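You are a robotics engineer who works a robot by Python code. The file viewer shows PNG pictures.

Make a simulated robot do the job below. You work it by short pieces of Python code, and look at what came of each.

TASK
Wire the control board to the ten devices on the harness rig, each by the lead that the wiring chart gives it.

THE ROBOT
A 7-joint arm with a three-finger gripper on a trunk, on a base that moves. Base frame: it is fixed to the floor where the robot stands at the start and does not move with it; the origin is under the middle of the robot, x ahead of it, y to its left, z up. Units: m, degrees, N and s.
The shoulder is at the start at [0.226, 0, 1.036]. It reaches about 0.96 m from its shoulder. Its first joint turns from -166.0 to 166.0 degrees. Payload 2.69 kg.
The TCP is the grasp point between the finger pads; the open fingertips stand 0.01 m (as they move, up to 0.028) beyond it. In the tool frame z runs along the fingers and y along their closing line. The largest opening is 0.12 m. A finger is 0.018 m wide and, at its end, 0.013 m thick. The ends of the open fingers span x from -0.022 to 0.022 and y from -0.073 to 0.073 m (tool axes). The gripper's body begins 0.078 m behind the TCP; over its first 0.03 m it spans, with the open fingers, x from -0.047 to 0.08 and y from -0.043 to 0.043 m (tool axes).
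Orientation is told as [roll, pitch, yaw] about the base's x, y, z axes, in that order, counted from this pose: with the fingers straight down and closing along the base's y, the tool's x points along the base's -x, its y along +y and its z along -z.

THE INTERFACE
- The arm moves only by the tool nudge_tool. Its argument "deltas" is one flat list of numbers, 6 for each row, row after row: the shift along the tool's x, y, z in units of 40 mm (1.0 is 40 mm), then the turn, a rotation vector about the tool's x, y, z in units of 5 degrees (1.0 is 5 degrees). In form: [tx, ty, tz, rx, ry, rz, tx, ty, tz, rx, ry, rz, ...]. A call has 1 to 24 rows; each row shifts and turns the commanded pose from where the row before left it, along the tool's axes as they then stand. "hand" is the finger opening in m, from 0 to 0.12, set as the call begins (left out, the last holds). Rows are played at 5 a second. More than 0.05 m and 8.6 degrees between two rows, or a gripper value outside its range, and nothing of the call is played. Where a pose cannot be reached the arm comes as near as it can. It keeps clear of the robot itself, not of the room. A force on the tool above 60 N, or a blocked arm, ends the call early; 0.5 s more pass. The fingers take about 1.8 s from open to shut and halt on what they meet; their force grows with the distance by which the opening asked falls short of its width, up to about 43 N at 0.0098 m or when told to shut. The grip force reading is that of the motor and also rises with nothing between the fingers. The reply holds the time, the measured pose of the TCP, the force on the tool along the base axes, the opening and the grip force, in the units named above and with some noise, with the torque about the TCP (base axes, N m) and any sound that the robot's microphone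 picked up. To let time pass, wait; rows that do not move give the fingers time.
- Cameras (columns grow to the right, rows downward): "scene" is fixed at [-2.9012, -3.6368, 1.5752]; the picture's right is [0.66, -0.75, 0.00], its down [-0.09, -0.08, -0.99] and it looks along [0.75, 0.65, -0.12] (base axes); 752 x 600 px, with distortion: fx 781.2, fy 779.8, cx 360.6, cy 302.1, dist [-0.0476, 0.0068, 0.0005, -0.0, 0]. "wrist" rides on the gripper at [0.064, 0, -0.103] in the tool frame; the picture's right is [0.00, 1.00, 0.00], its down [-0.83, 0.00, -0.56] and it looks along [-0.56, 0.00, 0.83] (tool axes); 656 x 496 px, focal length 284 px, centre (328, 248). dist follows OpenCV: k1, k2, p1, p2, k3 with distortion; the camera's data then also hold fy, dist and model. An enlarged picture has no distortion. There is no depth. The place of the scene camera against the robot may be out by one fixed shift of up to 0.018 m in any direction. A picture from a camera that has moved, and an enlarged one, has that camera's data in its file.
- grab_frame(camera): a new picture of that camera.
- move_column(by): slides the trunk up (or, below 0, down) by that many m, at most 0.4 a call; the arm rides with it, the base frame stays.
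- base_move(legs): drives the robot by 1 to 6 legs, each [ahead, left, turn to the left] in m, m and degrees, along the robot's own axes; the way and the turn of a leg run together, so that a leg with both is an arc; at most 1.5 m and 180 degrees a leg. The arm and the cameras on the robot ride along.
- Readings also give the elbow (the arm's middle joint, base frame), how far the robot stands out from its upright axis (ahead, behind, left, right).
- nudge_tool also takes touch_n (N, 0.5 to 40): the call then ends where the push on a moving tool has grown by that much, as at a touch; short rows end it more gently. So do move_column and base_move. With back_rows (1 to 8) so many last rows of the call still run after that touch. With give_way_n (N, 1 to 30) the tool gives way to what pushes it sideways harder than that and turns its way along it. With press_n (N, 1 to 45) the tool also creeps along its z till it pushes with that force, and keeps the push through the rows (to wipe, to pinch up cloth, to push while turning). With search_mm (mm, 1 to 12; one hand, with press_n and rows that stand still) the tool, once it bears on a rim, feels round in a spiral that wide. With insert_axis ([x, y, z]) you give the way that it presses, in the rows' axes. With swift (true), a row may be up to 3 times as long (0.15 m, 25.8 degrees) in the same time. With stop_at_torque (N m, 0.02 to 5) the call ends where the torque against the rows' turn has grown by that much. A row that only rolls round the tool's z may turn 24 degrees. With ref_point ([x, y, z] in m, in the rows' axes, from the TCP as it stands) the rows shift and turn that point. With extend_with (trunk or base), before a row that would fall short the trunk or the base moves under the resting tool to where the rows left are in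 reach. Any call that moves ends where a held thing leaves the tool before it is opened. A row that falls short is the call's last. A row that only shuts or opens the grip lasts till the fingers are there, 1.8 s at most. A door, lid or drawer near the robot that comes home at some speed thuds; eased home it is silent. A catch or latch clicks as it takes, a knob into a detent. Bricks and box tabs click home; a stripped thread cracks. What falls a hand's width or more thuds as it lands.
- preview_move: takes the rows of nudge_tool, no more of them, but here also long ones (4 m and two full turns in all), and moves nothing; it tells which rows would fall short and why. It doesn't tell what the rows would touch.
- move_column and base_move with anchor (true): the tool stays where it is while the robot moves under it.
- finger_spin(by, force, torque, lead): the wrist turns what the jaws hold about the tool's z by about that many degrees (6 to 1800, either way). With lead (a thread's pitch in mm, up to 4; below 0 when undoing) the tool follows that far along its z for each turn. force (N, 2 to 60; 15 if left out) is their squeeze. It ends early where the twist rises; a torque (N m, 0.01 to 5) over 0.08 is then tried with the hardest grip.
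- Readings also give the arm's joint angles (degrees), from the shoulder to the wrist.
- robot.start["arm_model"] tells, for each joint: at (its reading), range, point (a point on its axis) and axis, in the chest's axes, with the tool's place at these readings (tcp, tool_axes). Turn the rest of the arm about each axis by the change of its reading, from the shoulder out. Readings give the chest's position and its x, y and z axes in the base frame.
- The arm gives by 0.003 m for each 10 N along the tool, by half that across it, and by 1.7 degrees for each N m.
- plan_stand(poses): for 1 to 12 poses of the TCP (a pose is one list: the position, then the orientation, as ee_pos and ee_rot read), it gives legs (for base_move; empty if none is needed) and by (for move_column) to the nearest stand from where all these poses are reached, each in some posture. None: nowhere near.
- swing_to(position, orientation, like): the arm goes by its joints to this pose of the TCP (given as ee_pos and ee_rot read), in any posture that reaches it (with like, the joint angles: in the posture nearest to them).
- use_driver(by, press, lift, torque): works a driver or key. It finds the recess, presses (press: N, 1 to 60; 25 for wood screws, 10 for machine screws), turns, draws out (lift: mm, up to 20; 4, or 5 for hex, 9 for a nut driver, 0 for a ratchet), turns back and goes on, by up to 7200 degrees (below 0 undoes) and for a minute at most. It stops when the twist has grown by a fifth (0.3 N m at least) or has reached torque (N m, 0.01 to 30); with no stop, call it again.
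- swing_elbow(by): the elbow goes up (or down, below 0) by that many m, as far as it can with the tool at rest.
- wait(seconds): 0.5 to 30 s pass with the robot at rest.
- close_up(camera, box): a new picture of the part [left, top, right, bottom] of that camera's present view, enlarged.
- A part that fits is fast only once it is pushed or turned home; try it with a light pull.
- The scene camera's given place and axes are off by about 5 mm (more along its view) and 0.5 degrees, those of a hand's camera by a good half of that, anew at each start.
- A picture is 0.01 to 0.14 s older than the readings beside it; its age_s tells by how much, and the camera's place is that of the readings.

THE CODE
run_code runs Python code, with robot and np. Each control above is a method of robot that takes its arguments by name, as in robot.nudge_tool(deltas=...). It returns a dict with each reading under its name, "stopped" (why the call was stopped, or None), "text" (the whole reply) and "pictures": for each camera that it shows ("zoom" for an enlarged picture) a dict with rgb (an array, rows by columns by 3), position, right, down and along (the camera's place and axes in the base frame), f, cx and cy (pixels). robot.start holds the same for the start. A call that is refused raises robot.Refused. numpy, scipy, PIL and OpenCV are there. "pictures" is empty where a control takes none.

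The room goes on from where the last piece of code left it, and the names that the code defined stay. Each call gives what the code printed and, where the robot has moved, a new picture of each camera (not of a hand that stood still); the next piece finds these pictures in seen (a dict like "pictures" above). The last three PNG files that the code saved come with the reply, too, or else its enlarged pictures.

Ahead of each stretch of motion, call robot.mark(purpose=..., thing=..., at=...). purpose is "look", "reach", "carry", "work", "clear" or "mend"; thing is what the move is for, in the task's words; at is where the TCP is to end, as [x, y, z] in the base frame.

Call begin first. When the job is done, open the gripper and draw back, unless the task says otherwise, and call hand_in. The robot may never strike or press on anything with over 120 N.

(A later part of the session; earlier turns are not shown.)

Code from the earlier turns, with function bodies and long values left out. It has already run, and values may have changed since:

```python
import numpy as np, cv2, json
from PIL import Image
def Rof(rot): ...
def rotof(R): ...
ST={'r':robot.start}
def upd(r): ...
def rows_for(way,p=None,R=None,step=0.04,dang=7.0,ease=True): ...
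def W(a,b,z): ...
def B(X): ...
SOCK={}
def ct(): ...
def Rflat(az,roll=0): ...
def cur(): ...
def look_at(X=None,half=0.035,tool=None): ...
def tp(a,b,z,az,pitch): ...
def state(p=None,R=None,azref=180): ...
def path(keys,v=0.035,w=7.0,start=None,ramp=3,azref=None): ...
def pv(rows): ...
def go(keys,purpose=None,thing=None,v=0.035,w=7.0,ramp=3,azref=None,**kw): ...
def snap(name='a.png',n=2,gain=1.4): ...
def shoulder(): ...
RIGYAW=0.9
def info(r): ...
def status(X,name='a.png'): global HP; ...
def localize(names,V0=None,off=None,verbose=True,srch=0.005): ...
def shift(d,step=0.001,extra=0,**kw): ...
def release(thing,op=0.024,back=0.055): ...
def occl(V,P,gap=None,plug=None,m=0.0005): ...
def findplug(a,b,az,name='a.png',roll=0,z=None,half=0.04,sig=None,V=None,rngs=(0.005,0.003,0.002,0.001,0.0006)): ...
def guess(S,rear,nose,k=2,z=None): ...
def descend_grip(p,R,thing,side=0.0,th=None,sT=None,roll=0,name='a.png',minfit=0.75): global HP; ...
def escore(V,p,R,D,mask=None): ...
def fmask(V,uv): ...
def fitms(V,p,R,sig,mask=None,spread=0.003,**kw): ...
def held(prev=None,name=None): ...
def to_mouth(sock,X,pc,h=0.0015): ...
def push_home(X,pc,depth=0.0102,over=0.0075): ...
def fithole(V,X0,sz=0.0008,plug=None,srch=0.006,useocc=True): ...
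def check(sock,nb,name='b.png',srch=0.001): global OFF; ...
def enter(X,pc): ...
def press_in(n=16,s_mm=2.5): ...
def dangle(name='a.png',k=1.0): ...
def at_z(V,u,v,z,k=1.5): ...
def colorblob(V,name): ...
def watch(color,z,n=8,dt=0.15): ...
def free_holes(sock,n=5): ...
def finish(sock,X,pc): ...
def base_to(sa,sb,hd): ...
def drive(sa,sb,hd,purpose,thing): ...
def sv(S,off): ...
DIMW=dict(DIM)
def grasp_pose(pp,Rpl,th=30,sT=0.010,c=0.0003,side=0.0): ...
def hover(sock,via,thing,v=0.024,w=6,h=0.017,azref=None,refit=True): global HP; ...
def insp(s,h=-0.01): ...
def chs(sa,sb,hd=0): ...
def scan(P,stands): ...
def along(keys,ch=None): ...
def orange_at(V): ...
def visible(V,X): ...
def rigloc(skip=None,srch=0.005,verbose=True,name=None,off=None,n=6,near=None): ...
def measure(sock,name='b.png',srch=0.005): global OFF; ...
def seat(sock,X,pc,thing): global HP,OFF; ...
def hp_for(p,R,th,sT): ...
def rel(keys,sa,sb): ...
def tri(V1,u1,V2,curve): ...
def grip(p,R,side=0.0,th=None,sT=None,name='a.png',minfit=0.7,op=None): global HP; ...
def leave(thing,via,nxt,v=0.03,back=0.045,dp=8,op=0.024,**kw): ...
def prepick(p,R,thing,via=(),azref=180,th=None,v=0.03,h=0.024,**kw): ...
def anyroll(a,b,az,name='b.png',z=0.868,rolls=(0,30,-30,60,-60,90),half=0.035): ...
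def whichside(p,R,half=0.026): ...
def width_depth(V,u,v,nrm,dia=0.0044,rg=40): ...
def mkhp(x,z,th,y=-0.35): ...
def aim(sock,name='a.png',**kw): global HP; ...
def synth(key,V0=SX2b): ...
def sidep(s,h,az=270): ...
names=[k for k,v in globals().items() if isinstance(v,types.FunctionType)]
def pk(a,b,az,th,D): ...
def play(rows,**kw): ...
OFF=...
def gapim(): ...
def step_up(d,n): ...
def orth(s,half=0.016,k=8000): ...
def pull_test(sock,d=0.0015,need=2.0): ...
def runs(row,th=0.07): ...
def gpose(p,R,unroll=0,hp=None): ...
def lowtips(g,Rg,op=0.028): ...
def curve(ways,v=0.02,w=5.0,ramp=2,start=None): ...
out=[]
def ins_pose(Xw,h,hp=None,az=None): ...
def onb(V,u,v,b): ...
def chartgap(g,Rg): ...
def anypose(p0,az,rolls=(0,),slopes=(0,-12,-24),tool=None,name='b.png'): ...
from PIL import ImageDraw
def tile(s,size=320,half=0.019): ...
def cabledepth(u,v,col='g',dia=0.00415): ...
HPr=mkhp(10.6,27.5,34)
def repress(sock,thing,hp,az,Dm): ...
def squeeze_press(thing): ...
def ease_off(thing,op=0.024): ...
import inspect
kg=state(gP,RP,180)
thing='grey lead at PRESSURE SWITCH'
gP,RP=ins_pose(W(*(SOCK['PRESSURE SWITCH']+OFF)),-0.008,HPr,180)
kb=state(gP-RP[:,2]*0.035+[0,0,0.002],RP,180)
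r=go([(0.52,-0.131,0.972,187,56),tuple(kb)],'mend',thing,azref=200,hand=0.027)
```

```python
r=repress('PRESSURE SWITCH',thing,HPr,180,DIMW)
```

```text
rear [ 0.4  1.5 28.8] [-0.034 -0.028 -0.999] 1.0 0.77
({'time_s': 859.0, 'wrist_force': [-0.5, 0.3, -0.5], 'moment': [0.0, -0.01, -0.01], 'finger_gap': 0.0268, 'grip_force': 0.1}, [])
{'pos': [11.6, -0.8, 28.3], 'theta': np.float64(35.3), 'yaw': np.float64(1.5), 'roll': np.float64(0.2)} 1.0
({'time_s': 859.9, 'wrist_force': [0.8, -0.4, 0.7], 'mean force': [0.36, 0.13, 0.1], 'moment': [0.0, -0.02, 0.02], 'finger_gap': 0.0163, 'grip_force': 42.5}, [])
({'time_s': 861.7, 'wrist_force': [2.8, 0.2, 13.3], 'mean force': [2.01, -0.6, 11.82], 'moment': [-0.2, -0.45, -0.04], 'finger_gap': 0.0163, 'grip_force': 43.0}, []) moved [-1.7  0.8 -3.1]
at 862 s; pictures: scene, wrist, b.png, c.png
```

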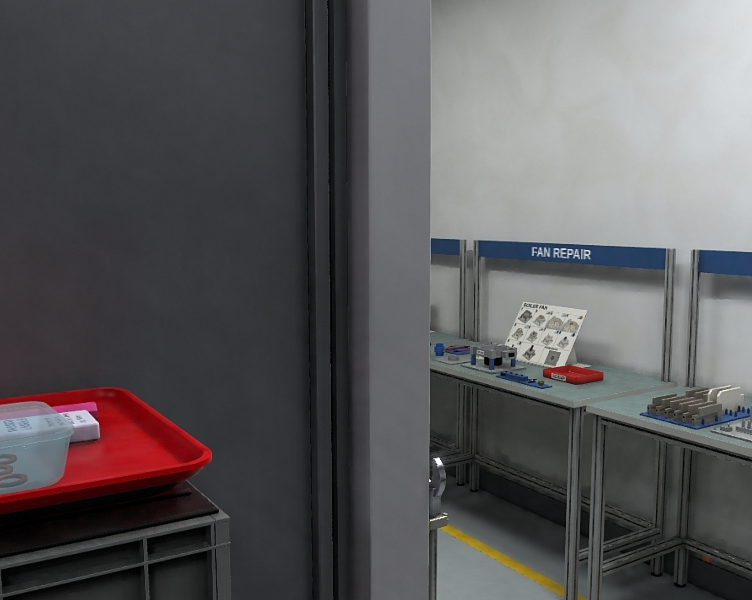

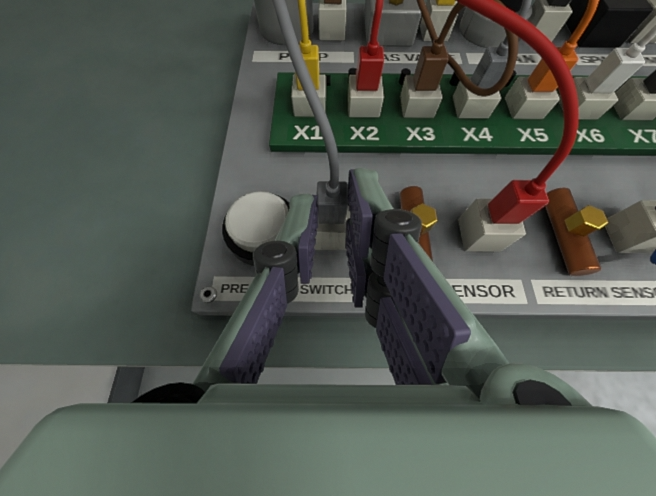

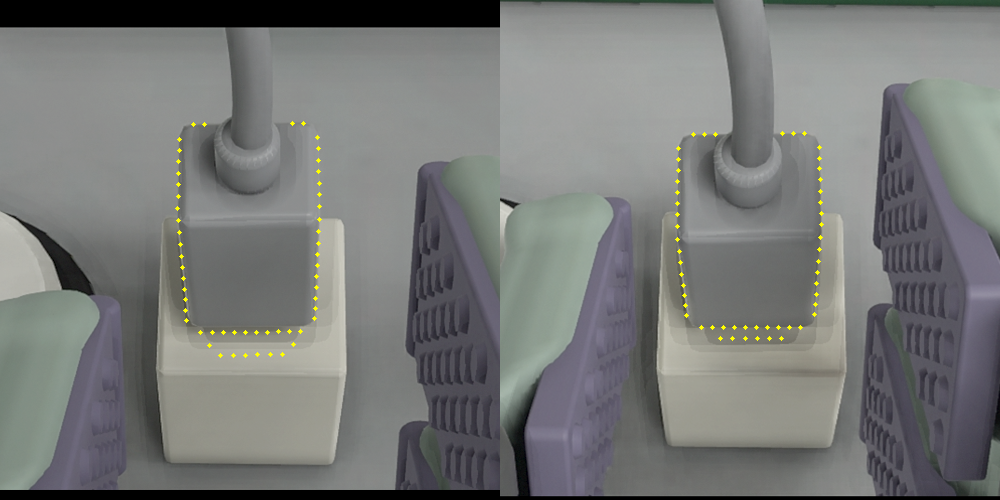

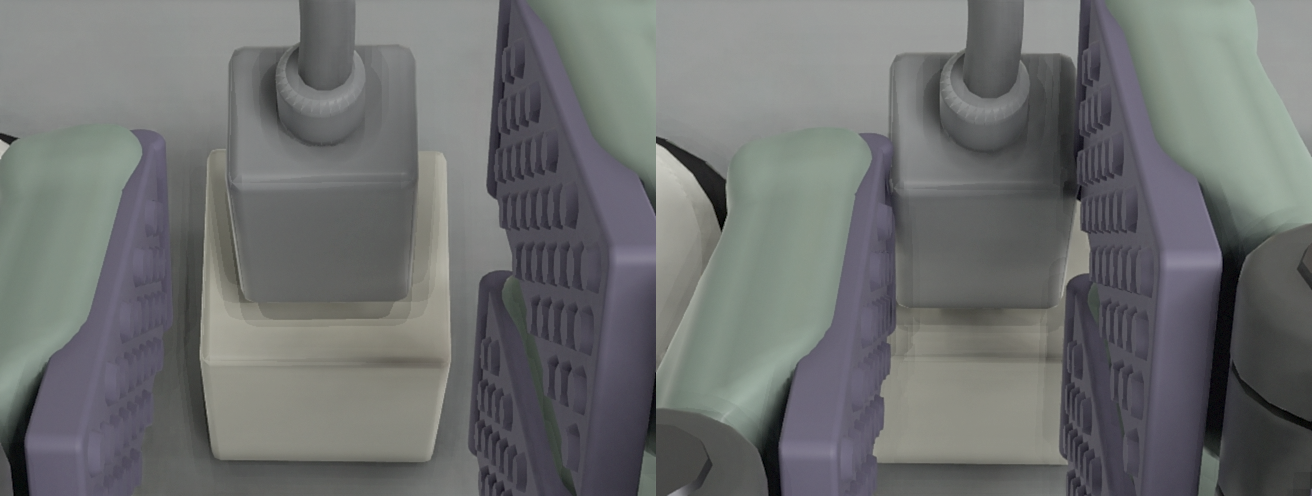

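```python
V=look_at(tool=[-0.003,0,0.032],half=0.016)
im=np.clip(V['rgb']*1.8,0,255).astype(np.uint8)
Image.fromarray(im).resize((1312,992),Image.BICUBIC).save('a.png')
print(V['f'],V['along'],B(V['position']),state())
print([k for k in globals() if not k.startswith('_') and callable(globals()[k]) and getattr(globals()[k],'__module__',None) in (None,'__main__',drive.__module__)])
```

```text
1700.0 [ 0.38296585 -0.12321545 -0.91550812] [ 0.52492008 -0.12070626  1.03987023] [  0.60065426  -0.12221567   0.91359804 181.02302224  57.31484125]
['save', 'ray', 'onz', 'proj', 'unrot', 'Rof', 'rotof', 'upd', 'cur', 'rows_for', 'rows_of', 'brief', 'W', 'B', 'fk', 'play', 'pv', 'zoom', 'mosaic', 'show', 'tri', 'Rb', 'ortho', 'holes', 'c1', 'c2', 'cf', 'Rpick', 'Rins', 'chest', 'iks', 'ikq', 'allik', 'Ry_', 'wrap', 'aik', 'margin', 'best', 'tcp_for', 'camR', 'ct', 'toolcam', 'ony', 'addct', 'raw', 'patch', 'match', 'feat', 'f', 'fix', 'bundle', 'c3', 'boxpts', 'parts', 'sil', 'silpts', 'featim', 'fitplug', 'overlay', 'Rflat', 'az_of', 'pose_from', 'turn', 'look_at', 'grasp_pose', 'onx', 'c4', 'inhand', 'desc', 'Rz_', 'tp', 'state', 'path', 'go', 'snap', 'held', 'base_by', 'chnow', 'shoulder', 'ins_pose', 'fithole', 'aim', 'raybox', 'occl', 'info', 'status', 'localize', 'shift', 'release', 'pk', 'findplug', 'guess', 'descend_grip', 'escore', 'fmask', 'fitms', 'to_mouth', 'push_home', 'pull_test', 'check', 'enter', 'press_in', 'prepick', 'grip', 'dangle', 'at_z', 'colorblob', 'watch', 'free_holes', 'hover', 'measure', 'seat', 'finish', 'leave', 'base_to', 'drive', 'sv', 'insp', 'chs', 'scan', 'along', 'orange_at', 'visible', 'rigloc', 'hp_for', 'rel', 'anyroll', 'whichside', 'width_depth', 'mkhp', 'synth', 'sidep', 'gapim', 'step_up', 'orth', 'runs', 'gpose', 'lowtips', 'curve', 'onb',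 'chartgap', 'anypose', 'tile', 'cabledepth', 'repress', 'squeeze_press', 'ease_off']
at 862 s; pictures: a.png
```

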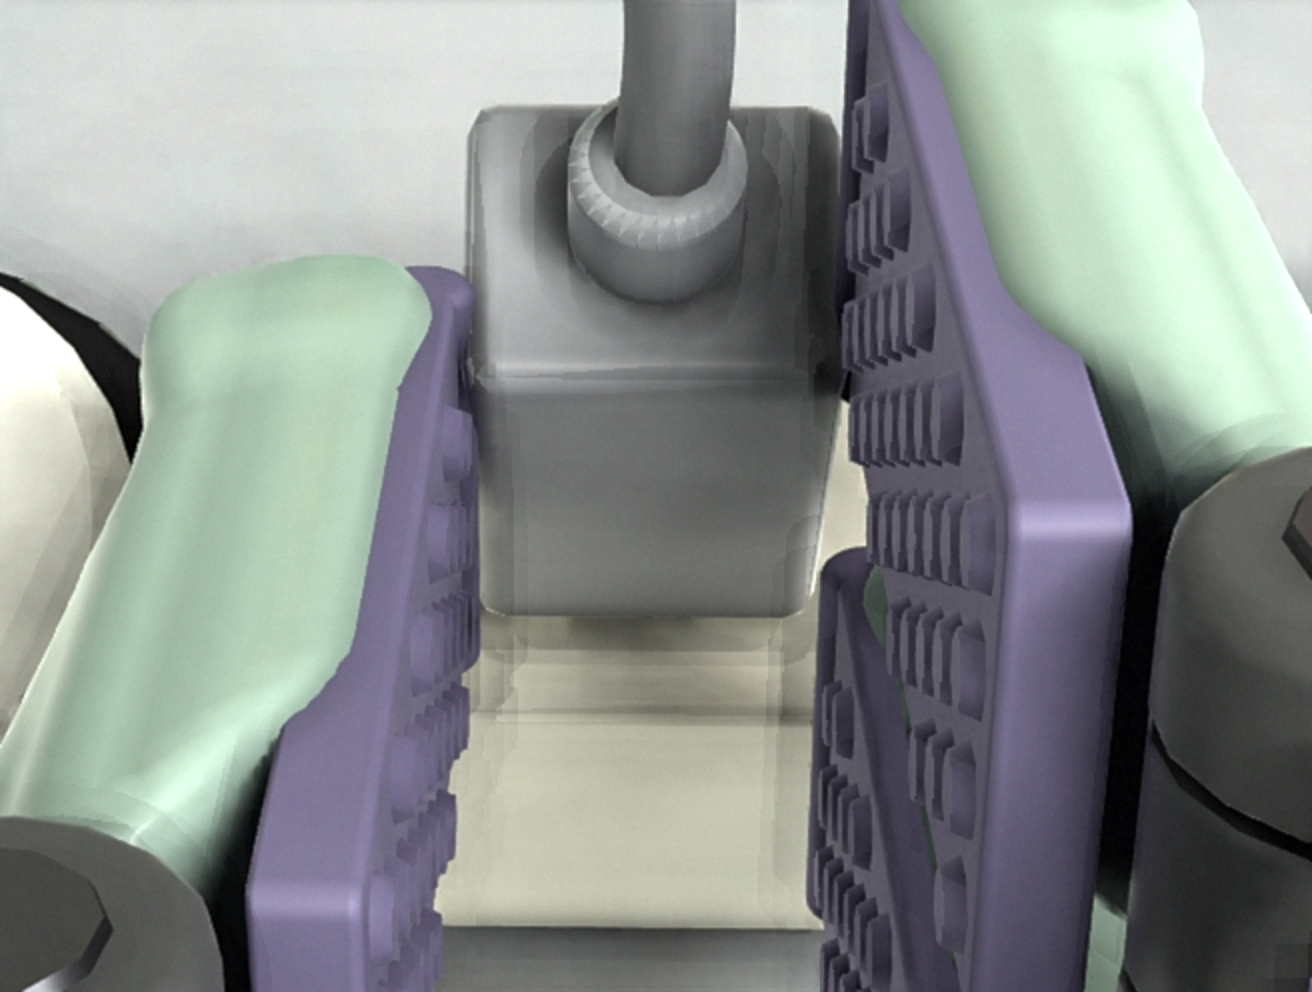

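```python
ims=[tile(s,480,0.019) for s in ['PRESSURE SWITCH','FLOW SENSOR','X1','X2','X3','RETURN SENSOR']]
Image.fromarray(np.vstack([np.hstack(ims[:3]),np.hstack(ims[3:])])).save('a.png')
r=upd(robot.wait(seconds=0.5)) if False else None
```

```text
at 862 s; pictures: a.png
```

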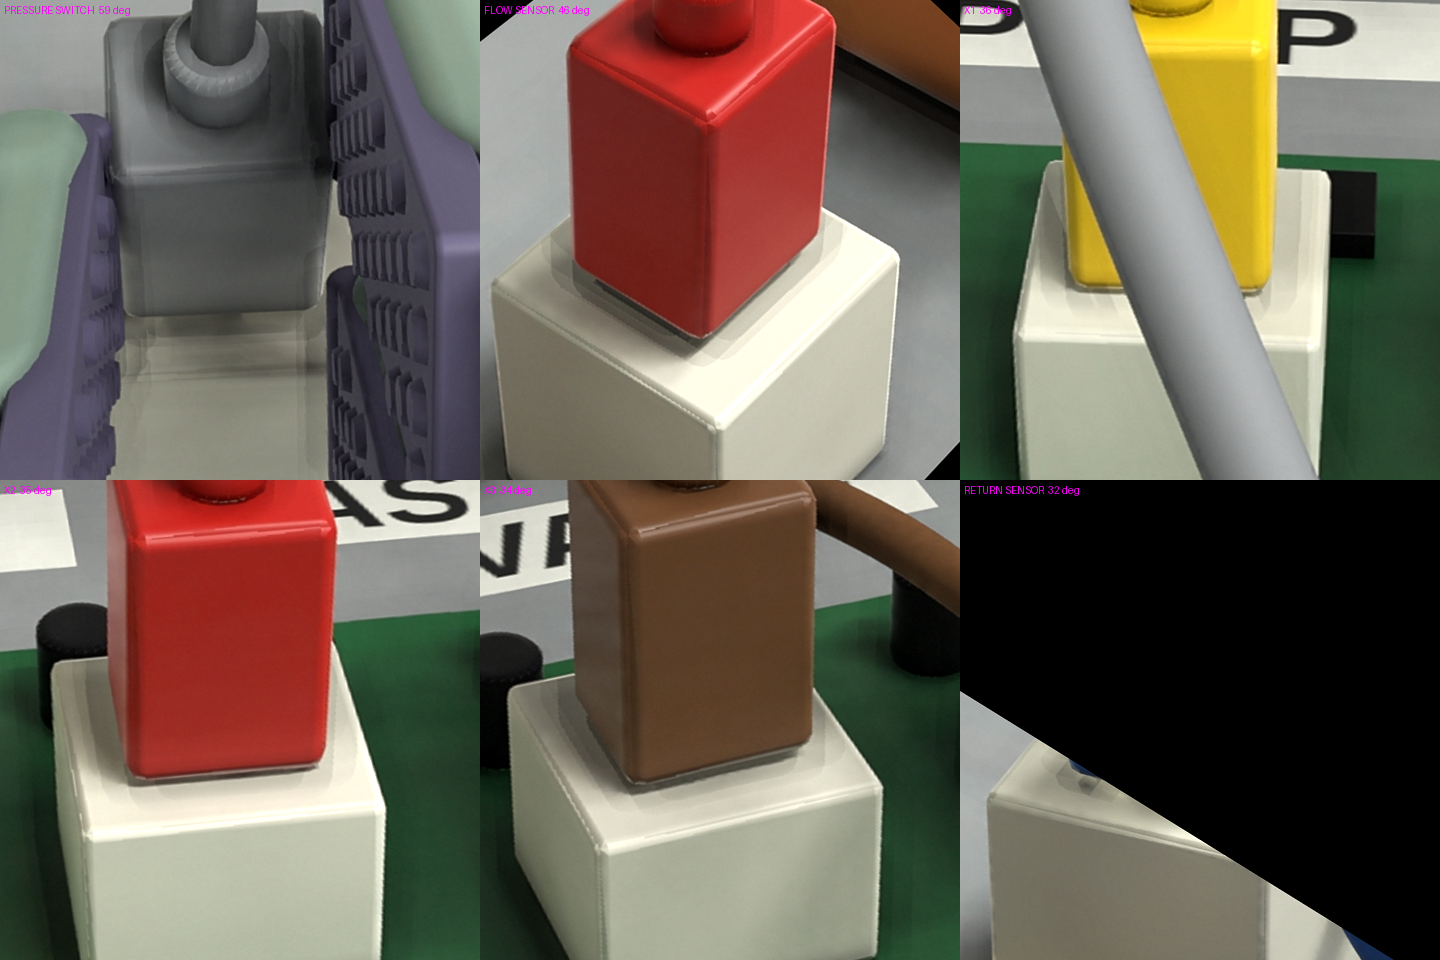

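```python
ease_off(thing,op=0.026)
Image.fromarray(np.hstack([tile('PRESSURE SWITCH',600,0.019),tile('X2',600,0.019)])).save('b.png')
```

```text
eased [0.6, -1.3, 5.0]
({'time_s': 863.3, 'wrist_force': [0.3, -0.8, -0.2], 'mean force': [-0.24, -0.14, 0.25], 'moment': [0.02, 0.0, 0.04], 'finger_gap': 0.026, 'grip_force': 0.4}, [])
at 863 s; pictures: scene, wrist, b.png
```

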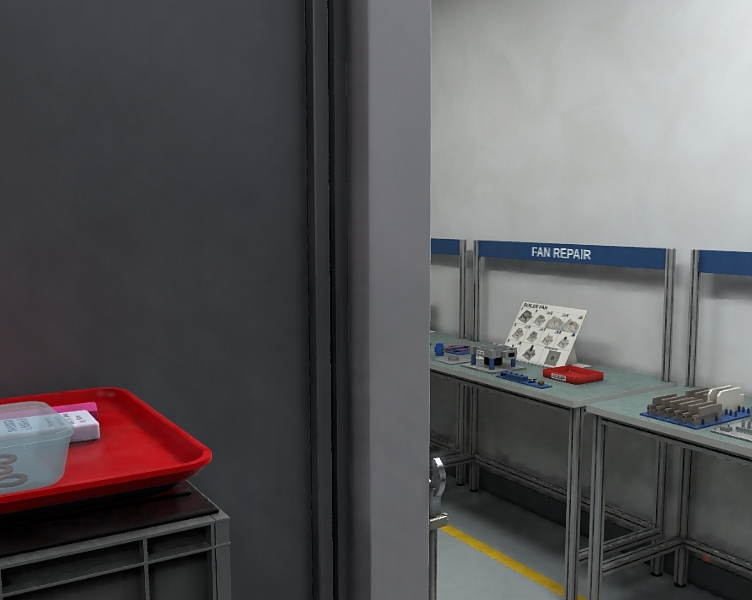

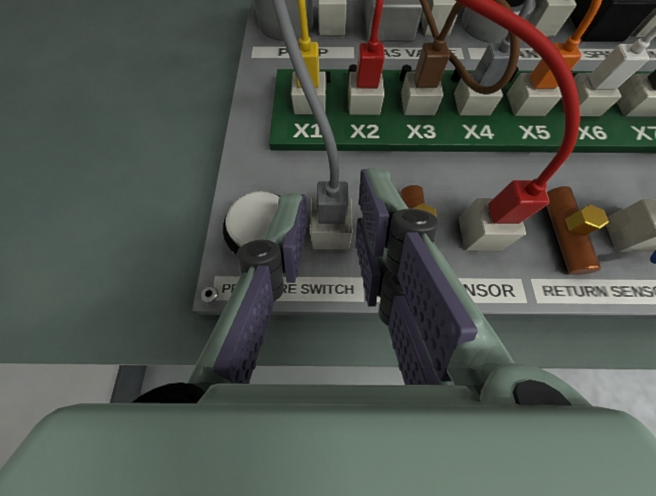

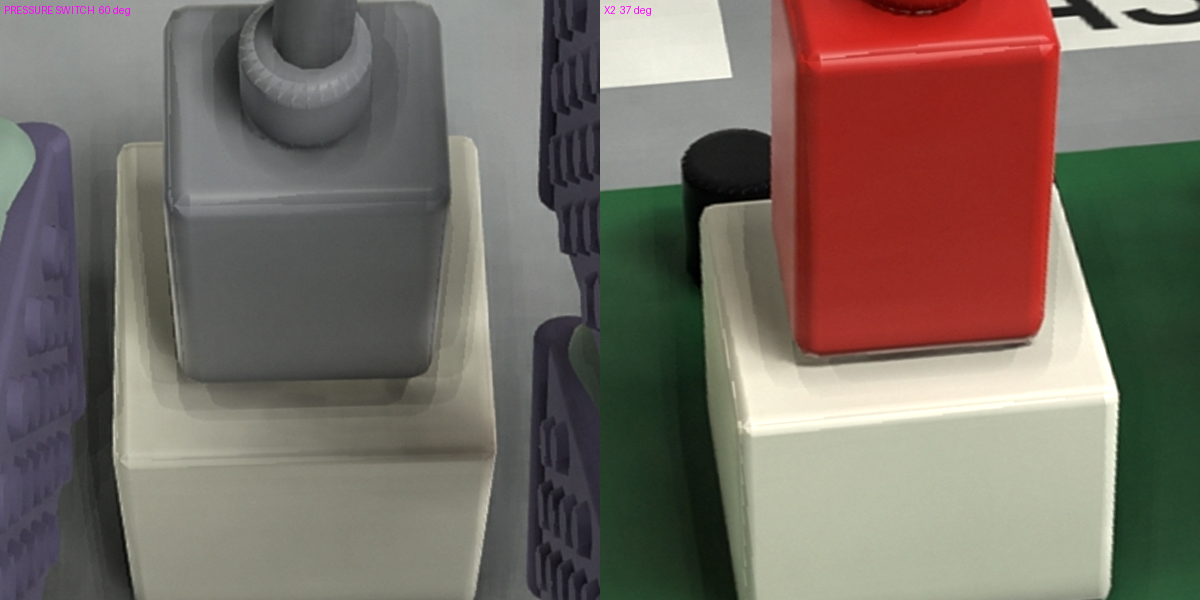

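```python
p,R=cur()
k1=state(p-R[:,2]*0.045,R,180); print(k1)
kend=(0.445,-0.16,0.975,203,58)
along([tuple(k1.round(3)),(0.51,-0.135,0.96,190,57),kend])
rows,poses=path([tuple(k1),(0.51,-0.135,0.96,190,57),kend],0.03,7.0,ramp=3,azref=180)
print(len(rows),pv(rows))
for q in poses: print(state(*q,180).round(3))
```

```text
[  0.56365613  -0.12456341   0.94016036 180.53548481  56.12551719]
(np.float64(0.564), np.float64(-0.125), np.float64(0.94), np.float64(180.535), np.float64(56.126)) 9 [110, 102, -84, 138, -115, 39, 48]
(0.51, -0.135, 0.96, 190, 57) 9 [124, 103, -81, 138, -84, 30, 11]
(0.445, -0.16, 0.975, 203, 58) 16 [133, 93, -77, 131, -51, 45, -33]
8 every row is in reach
[  0.593  -0.124   0.921 180.535  56.126]
[  0.578  -0.124   0.932 180.535  56.126]
[  0.552  -0.126   0.946 181.402  56.209]
[  0.525  -0.131   0.955 186.802  56.716]
[  0.498  -0.138   0.963 192.311  57.192]
[  0.471  -0.148   0.97  197.567  57.605]
[  0.454  -0.156   0.974 201.168  57.871]
[  0.445  -0.16    0.975 203.     58.   ]
at 863 s; pictures: scene, wrist
```

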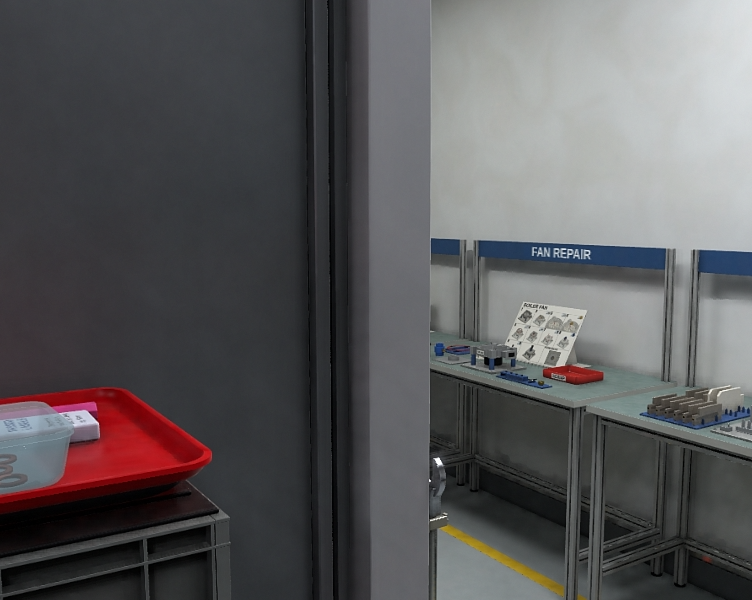

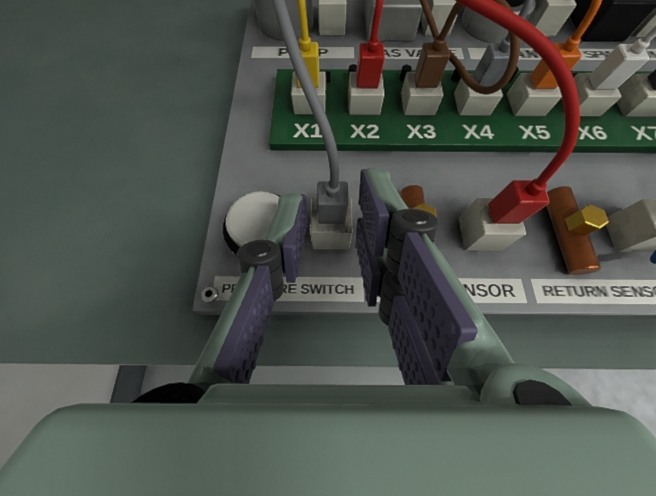

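```python
robot.mark(purpose='clear',thing=thing,at=poses[-1][0].round(4).tolist())
r=play(rows[:3]); print(info(r),r['stopped'])
if not r['stopped']:
    r=play(rows[3:],hand=0.10); print(info(r),r['stopped'],state(azref=200).round(3))
V=snap('a.png',2)
S=['PRESSURE SWITCH','FLOW SENSOR','RETURN SENSOR','OVERHEAT STAT','X1','X2','X3','X4','X5','X6','X7','X8']
ims=[tile(s,360,0.019) for s in S]
Image.fromarray(np.vstack([np.hstack(ims[i:i+4]) for i in (0,4,8)])).save('b.png')
```

```text
({'time_s': 864.5, 'wrist_force': [-0.4, 0.3, 0.6], 'moment': [0.0, -0.01, 0.0], 'finger_gap': 0.026, 'grip_force': 0.1}, []) None
({'time_s': 866.1, 'wrist_force': [-0.3, -0.1, 0.0], 'moment': [0.0, 0.0, 0.01], 'finger_gap': 0.1001, 'grip_force': 0.2}, []) None [  0.445  -0.16    0.973 202.71   57.967]
at 866 s; pictures: scene, wrist, a.png, b.png
```

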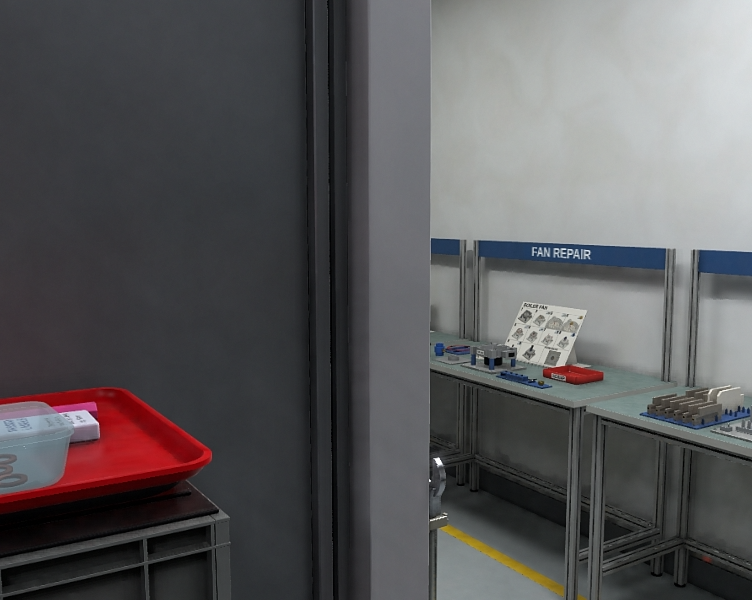

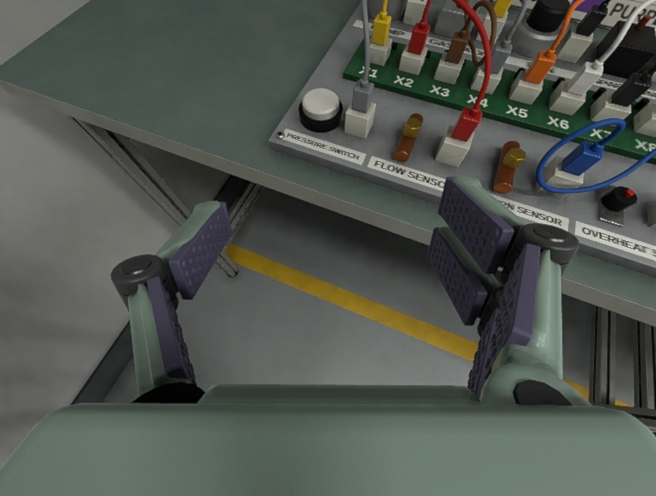

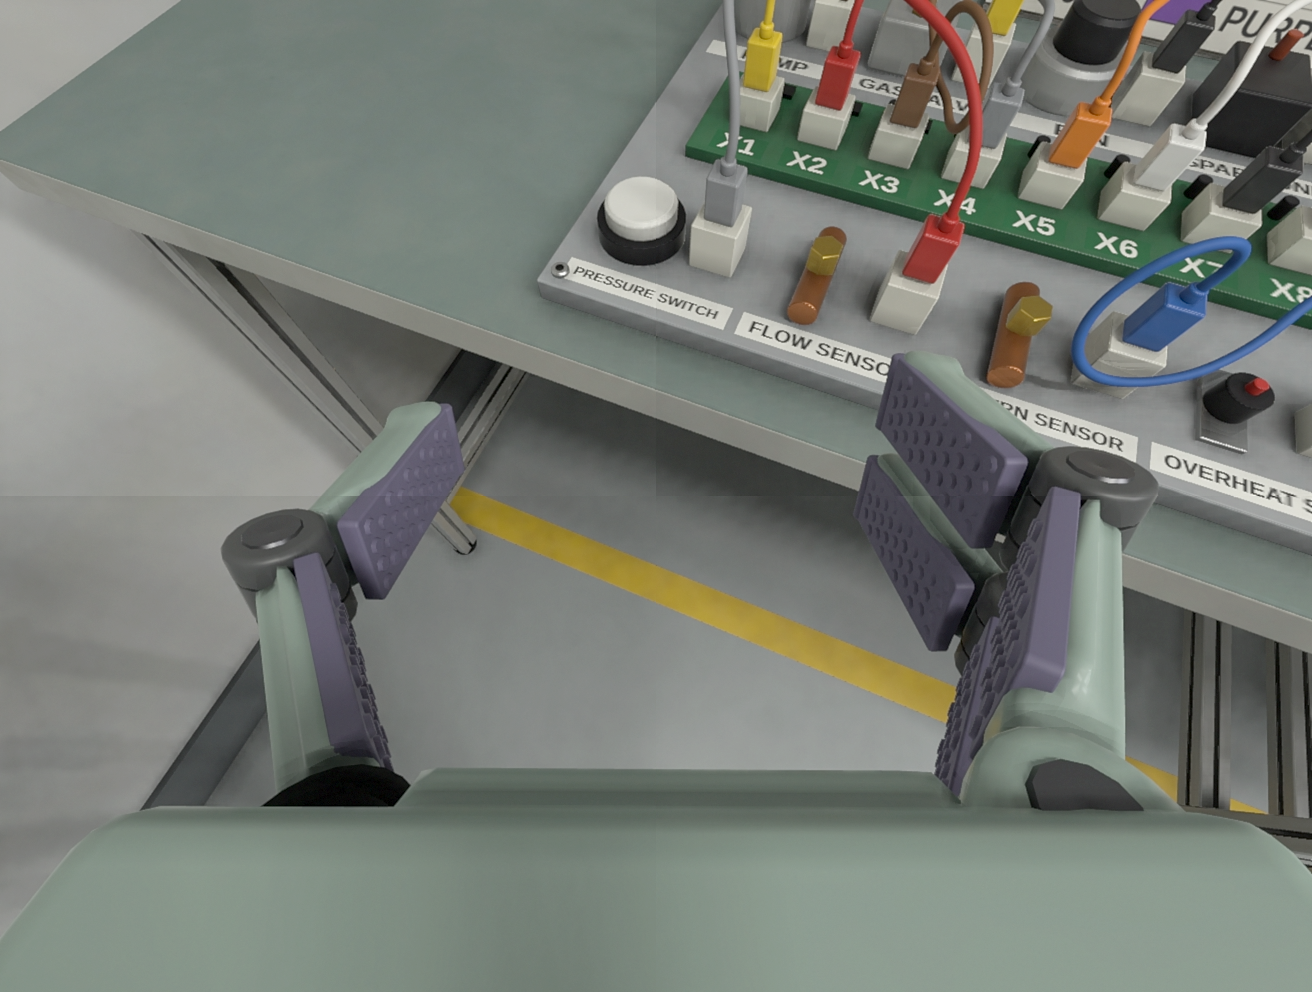

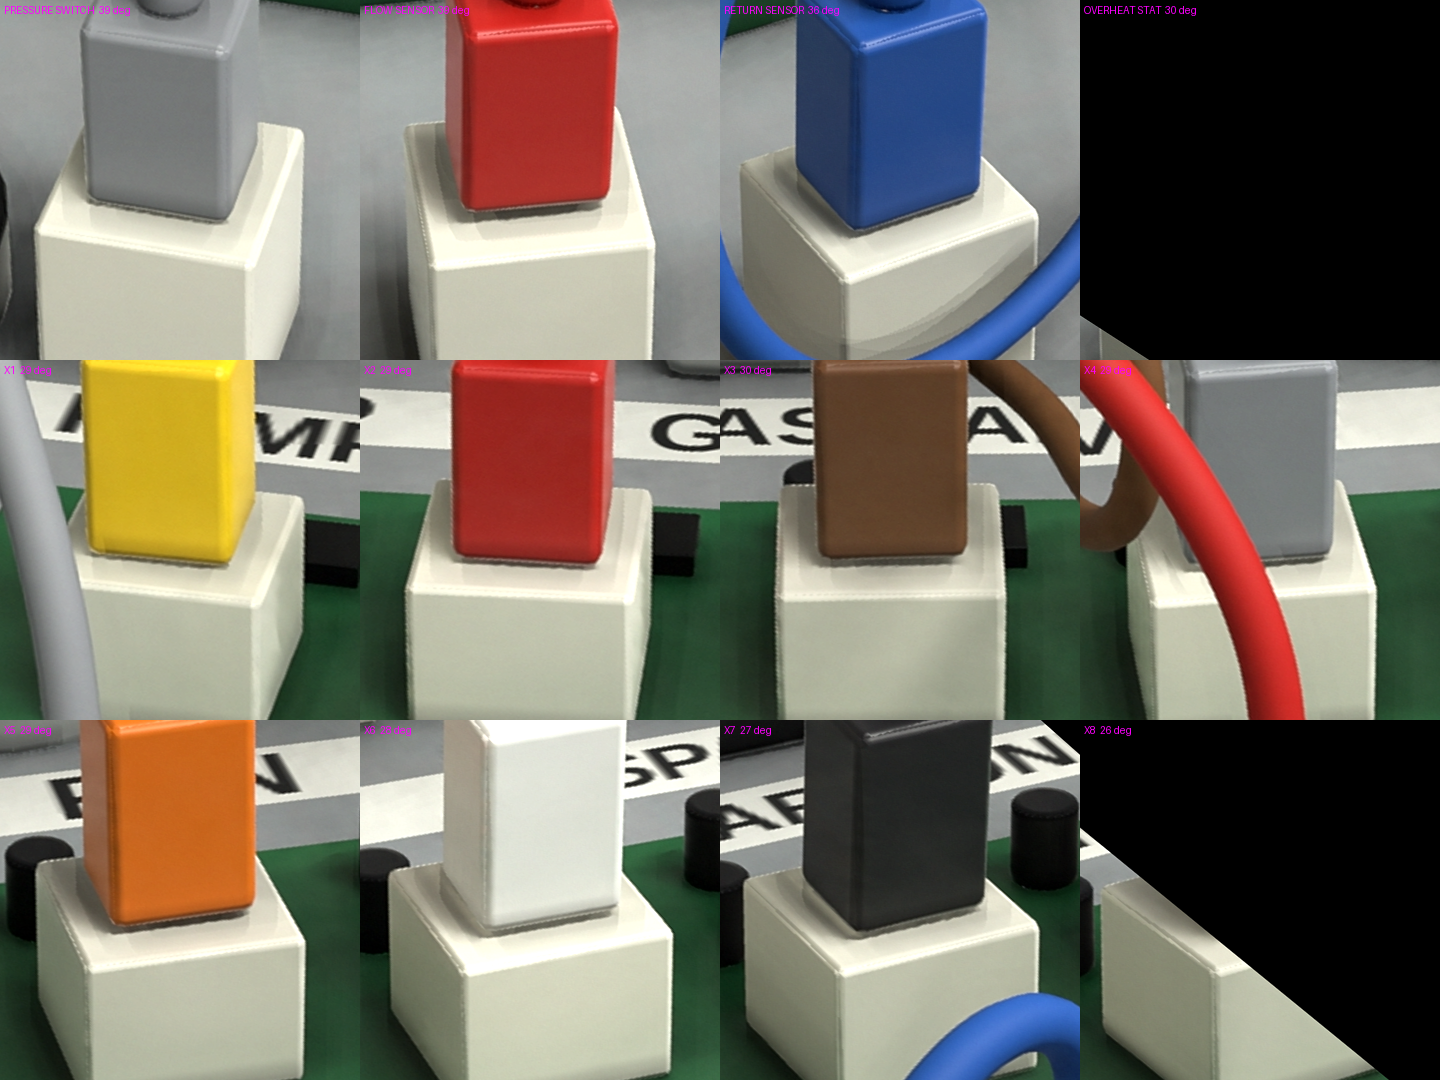

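```python
def front(s,ppm=20):
    X0=W(*(SOCK[s]+OFF)); V=look_at(X0+[0,0,0.002],0.022)
    Rr=Rflat(180+RIGYAW)
    fa=W(np.cos(np.radians(0.9)),np.sin(np.radians(0.9)),0); fb=np.cross([0,0,1.],fa)
    C=X0-fa*0.0115
    u,v=np.meshgrid(np.arange(-16*ppm,16*ppm)/ppm/1000,np.arange(12*ppm,-6*ppm,-1)/ppm/1000)
    P=C-u[...,None]*fb+v[...,None]*np.array([0,0,1.])-V['position']; z=P@V['along']
    im=cv2.remap(V['rgb'],(V['cx']+V['f']*(P@V['right'])/z).astype(np.float32),(V['cy']+V['f']*(P@V['down'])/z).astype(np.float32),cv2.INTER_CUBIC)
    d=C-V['position']; t=-d[2]/(d@fa); side=(d@fb)/(d@fa)
    c=int(16*ppm+side*4*ppm)
    prof=im[:,c-3*ppm:c+3*ppm].astype(float).mean(1)
    return im,prof,t
import matplotlib
S=['PRESSURE SWITCH','FLOW SENSOR','RETURN SENSOR','X1','X2','X3','X5','X6','X7']
out=[];FR={}
for s in S:
    im,prof,t=front(s); FR[s]=(im,prof,t)
    I=Image.fromarray(np.clip(im*1.3,0,255).astype(np.uint8)); d=ImageDraw.Draw(I); d.text((4,4),'%s tan %.2f'%(s,t),fill=(255,0,255))
    for k in range(0,im.shape[0],20): d.line([(310,k),(316 if k%100 else 326,k)],fill=(255,0,255))
    out.append(np.array(I))
Image.fromarray(np.vstack([np.hstack(out[i:i+3]) for i in (0,3,6)])).save('b.png')
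```

```text
Traceback (most recent call last):
  File "code280", line 13, in <module>
    import matplotlib
ModuleNotFoundError: No module named 'matplotlib'
at 866 s; pictures: none, as the robot has not moved
```

```python
S=['PRESSURE SWITCH','FLOW SENSOR','RETURN SENSOR','X1','X2','X3','X5','X6','X7']
out=[];FR={}
for s in S:
    im,prof,t=front(s); FR[s]=(im,prof,t)
    I=Image.fromarray(np.clip(im*1.3,0,255).astype(np.uint8)); d=ImageDraw.Draw(I); d.text((4,4),'%s tan %.2f'%(s,t),fill=(255,0,255))
    for k in range(0,im.shape[0],20): d.line([(310,k),(316 if k%100 else 326,k)],fill=(255,0,255))
    out.append(np.array(I))
Image.fromarray(np.vstack([np.hstack(out[i:i+3]) for i in (0,3,6)])).save('b.png')
for s in S:
    im,prof,t=FR[s]; g=np.linalg.norm(np.gradient(cv2.GaussianBlur(prof,(1,5),0),axis=0),axis=1)
    pk_=[(int(i),round(float(g[i]),1)) for i in range(2,len(g)-2) if g[i]==g[max(0,i-5):i+6].max() and g[i]>2.0]
    print(s,round(t,3),pk_)
```

```text
PRESSURE SWITCH 0.898 [(75, 11.7), (90, 16.8), (163, 2.6), (173, 2.8), (180, 3.9), (188, 7.0)]
FLOW SENSOR 0.898 [(51, 12.3), (58, 14.5), (82, 21.3), (97, 2.9), (133, 3.3), (173, 2.8), (186, 6.8), (195, 8.5)]
RETURN SENSOR 0.898 [(82, 13.3), (88, 11.4), (98, 23.8), (192, 7.8), (202, 9.1)]
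X1 0.607 [(87, 6.9), (94, 8.1), (100, 8.0), (109, 16.8), (163, 4.1), (184, 6.9)]
X2 0.607 [(96, 14.0), (103, 11.3), (113, 24.8), (165, 5.4), (185, 8.1)]
X3 0.607 [(86, 9.6), (109, 17.7), (166, 3.1), (186, 7.3)]
X5 0.607 [(92, 15.4), (109, 29.7), (131, 2.3), (170, 4.3), (180, 5.8), (188, 11.5)]
X6 0.607 [(89, 12.7), (101, 15.0), (115, 25.1), (138, 2.1), (189, 10.6)]
X7 0.607 [(99, 15.3), (118, 27.2), (172, 4.7), (191, 10.7)]
at 866 s; pictures: b.png
```

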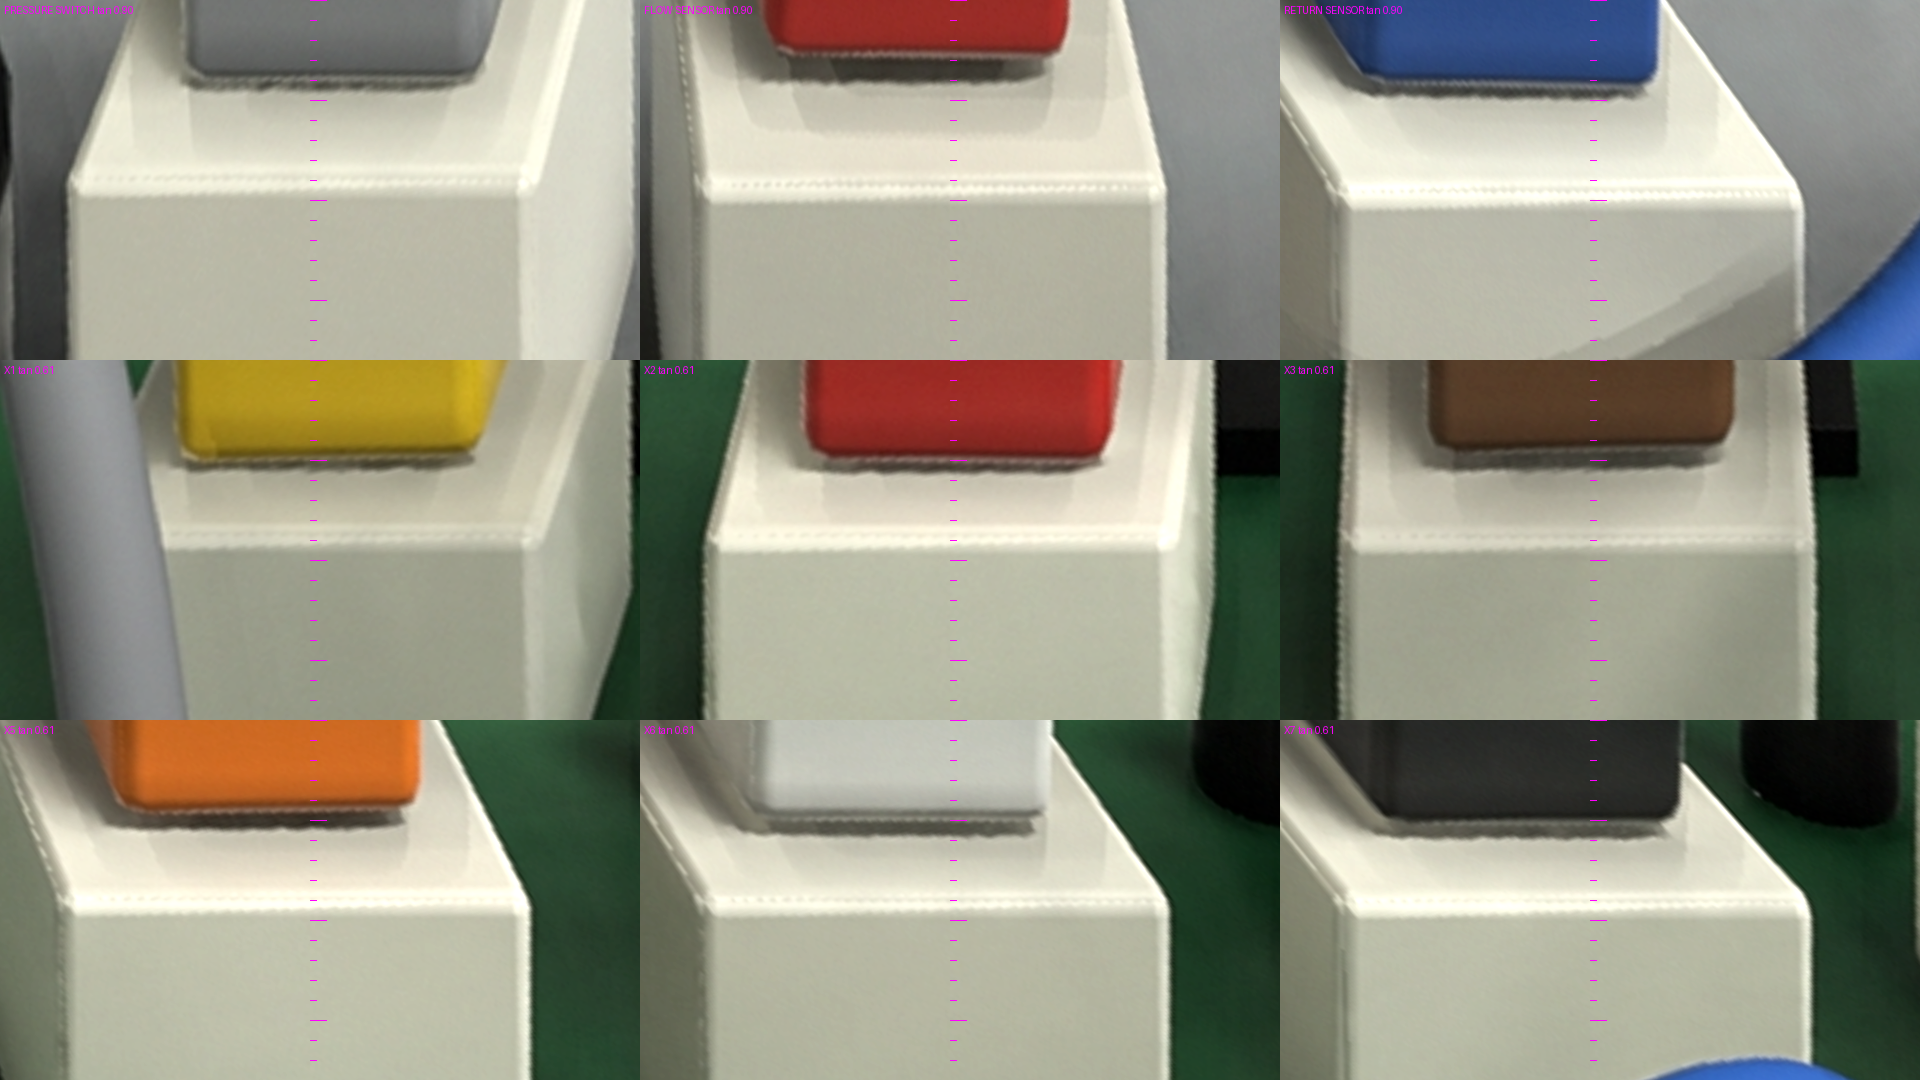

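```python
thing='red lead at FLOW SENSOR'
gP,RP=ins_pose(W(*(SOCK['FLOW SENSOR']+OFF)),-0.008,HPr,180)
kb=state(gP-RP[:,2]*0.035+[0,0,0.002],RP,180); kg=state(gP,RP,180)
keys=[(0.525,-0.208,0.959,186,56.5),tuple(kb)]
along([tuple(np.round(k,3)) for k in keys+[kg]])
rows,poses=path(keys,0.03,6.0,ramp=3,azref=200)
print(len(rows),pv(rows))
p0,R0=cur()
full=np.vstack([rows,rows_for([(gP,RP,0.01)],*poses[-1])])
print(pv(full))
if pv(full).startswith('every'):
    r=go(keys,'mend',thing,v=0.03,w=6.0,azref=200,hand=0.027)
    V=snap('a.png',2)
```

```text
(np.float64(0.525), np.float64(-0.208), np.float64(0.959), np.float64(186.0), np.float64(56.5)) 18 [120, 93, -79, 129, -85, 40, 5]
(np.float64(0.575), np.float64(-0.222), np.float64(0.935), np.float64(180.9), np.float64(56.0)) 23 [111, 89, -81, 124, -101, 44, 18]
(np.float64(0.604), np.float64(-0.221), np.float64(0.914), np.float64(180.9), np.float64(56.0)) 26 [106, 84, -82, 121, -107, 46, 19]
8 every row is in reach
every row is in reach
NOT RUN 38 would fall short: row 17, 18, 19 (row 17: the arm would meet the robot's body; short by 0.017 m and 11.0 degrees; another posture of the arm reaches the last pose; with extend_with the robot looks for a place from which the rows are in reach)
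at 866 s; pictures: scene, wrist, a.png
```

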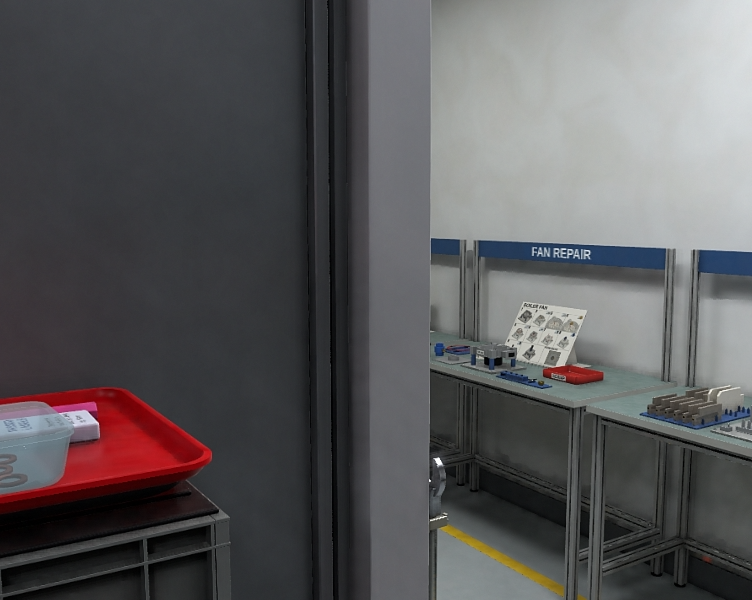

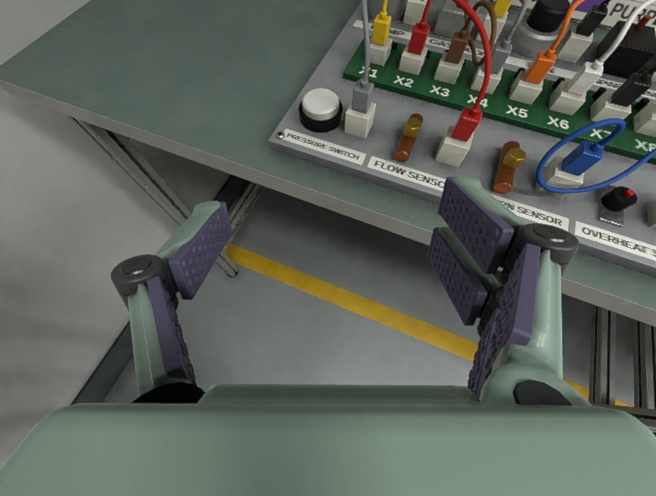

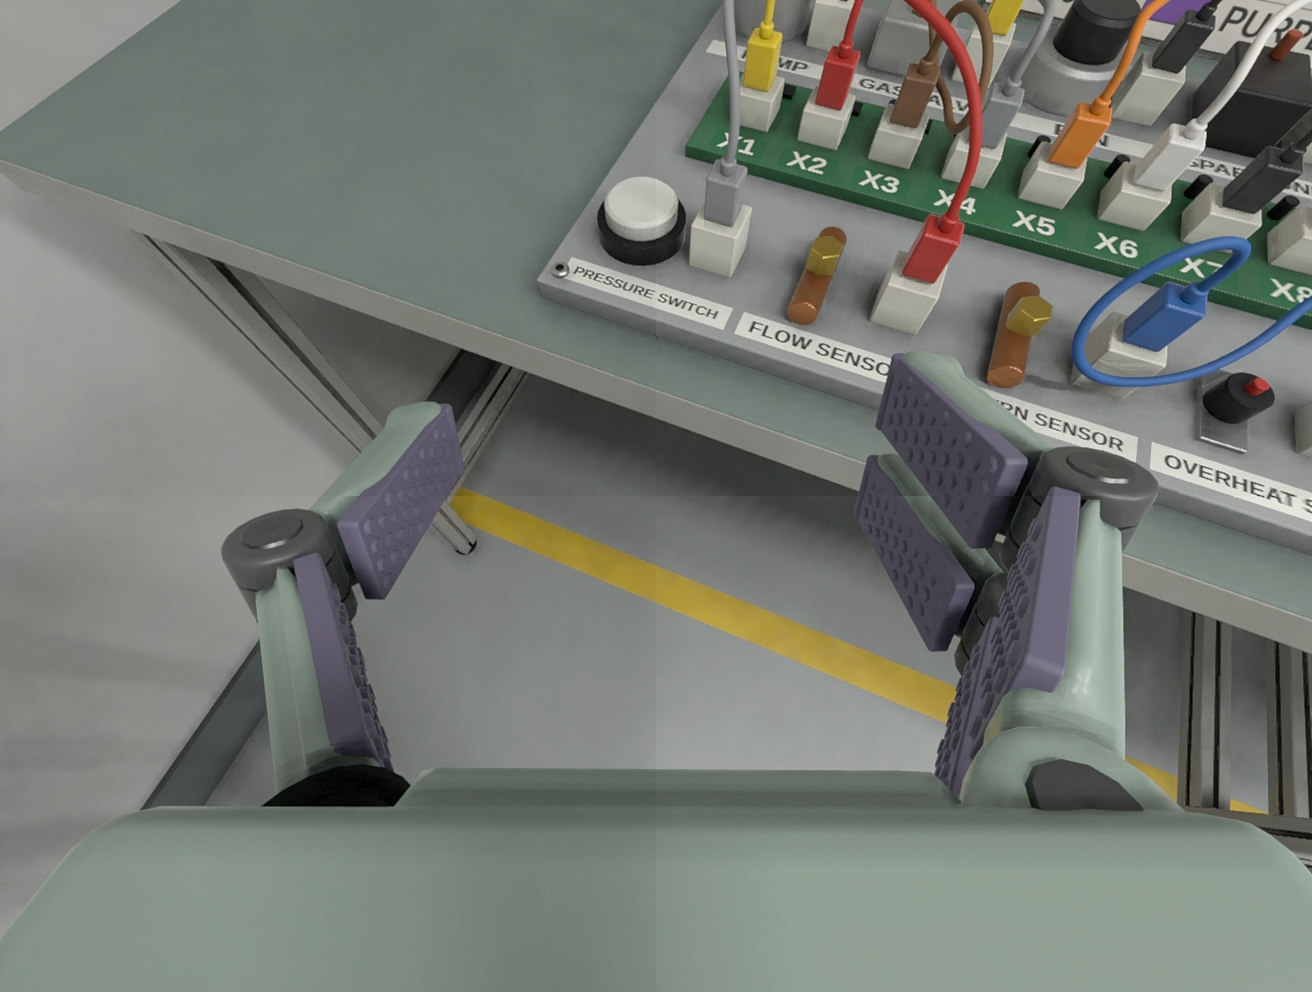

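```python
print(keys)
for i in range(4):
    print(state(azref=200).round(4), len(path(keys,0.03,6.0,ramp=3,azref=200)[0]))
```

```text
[(0.525, -0.208, 0.959, 186, 56.5), (np.float64(0.5746081089743506), np.float64(-0.2218968460055468), np.float64(0.935356211821762), np.float64(180.9), np.float64(56.0))]
[  0.4454  -0.1601   0.9727 378.3      0.    ] 38
[  0.4454  -0.1601   0.9727 378.3      0.    ] 38
[  0.4454  -0.1601   0.9727 378.3      0.    ] 38
[  0.4454  -0.1601   0.9727 378.3      0.    ] 38
at 866 s; pictures: none, as the robot has not moved
```

```python
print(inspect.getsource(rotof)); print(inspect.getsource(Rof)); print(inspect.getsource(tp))
R0=np.diag([-1.,1,-1])
print(state(azref=200).round(4), rotof(cur()[1]), cur()[0].round(4))
print({k:v for k,v in ST['r'].items() if k in ('ee_pos','ee_rot')})
import dis
mine={'S','d','t','g','I','im','out','p','R','V','ch','st','sh','s0','k0','k1','n','f','q','s','k','p0','R0','full','rows','poses','keys','prof','ims','FR','pk_','kend','kg','kb','r','front'}
for nm,fn in list(globals().items()):
    if inspect.isfunction(fn) and fn.__globals__ is globals():
        def names(c):
            o={i.argval for i in dis.get_instructions(c) if i.opname=='LOAD_GLOBAL'}
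            for cc in c.co_consts:
                if inspect.iscode(cc): o|=names(cc)
            return o
        u=names(fn.__code__)&mine
        if u: print(nm,u)
```

```text
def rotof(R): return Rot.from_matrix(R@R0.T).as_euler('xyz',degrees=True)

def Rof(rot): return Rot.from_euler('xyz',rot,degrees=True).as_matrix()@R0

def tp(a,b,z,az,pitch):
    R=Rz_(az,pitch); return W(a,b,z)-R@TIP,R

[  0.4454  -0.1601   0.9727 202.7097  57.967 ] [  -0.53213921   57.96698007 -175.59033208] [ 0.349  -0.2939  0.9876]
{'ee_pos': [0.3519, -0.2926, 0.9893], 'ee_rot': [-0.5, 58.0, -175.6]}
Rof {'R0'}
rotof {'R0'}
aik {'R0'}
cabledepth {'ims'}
at 866 s; pictures: none, as the robot has not moved
```

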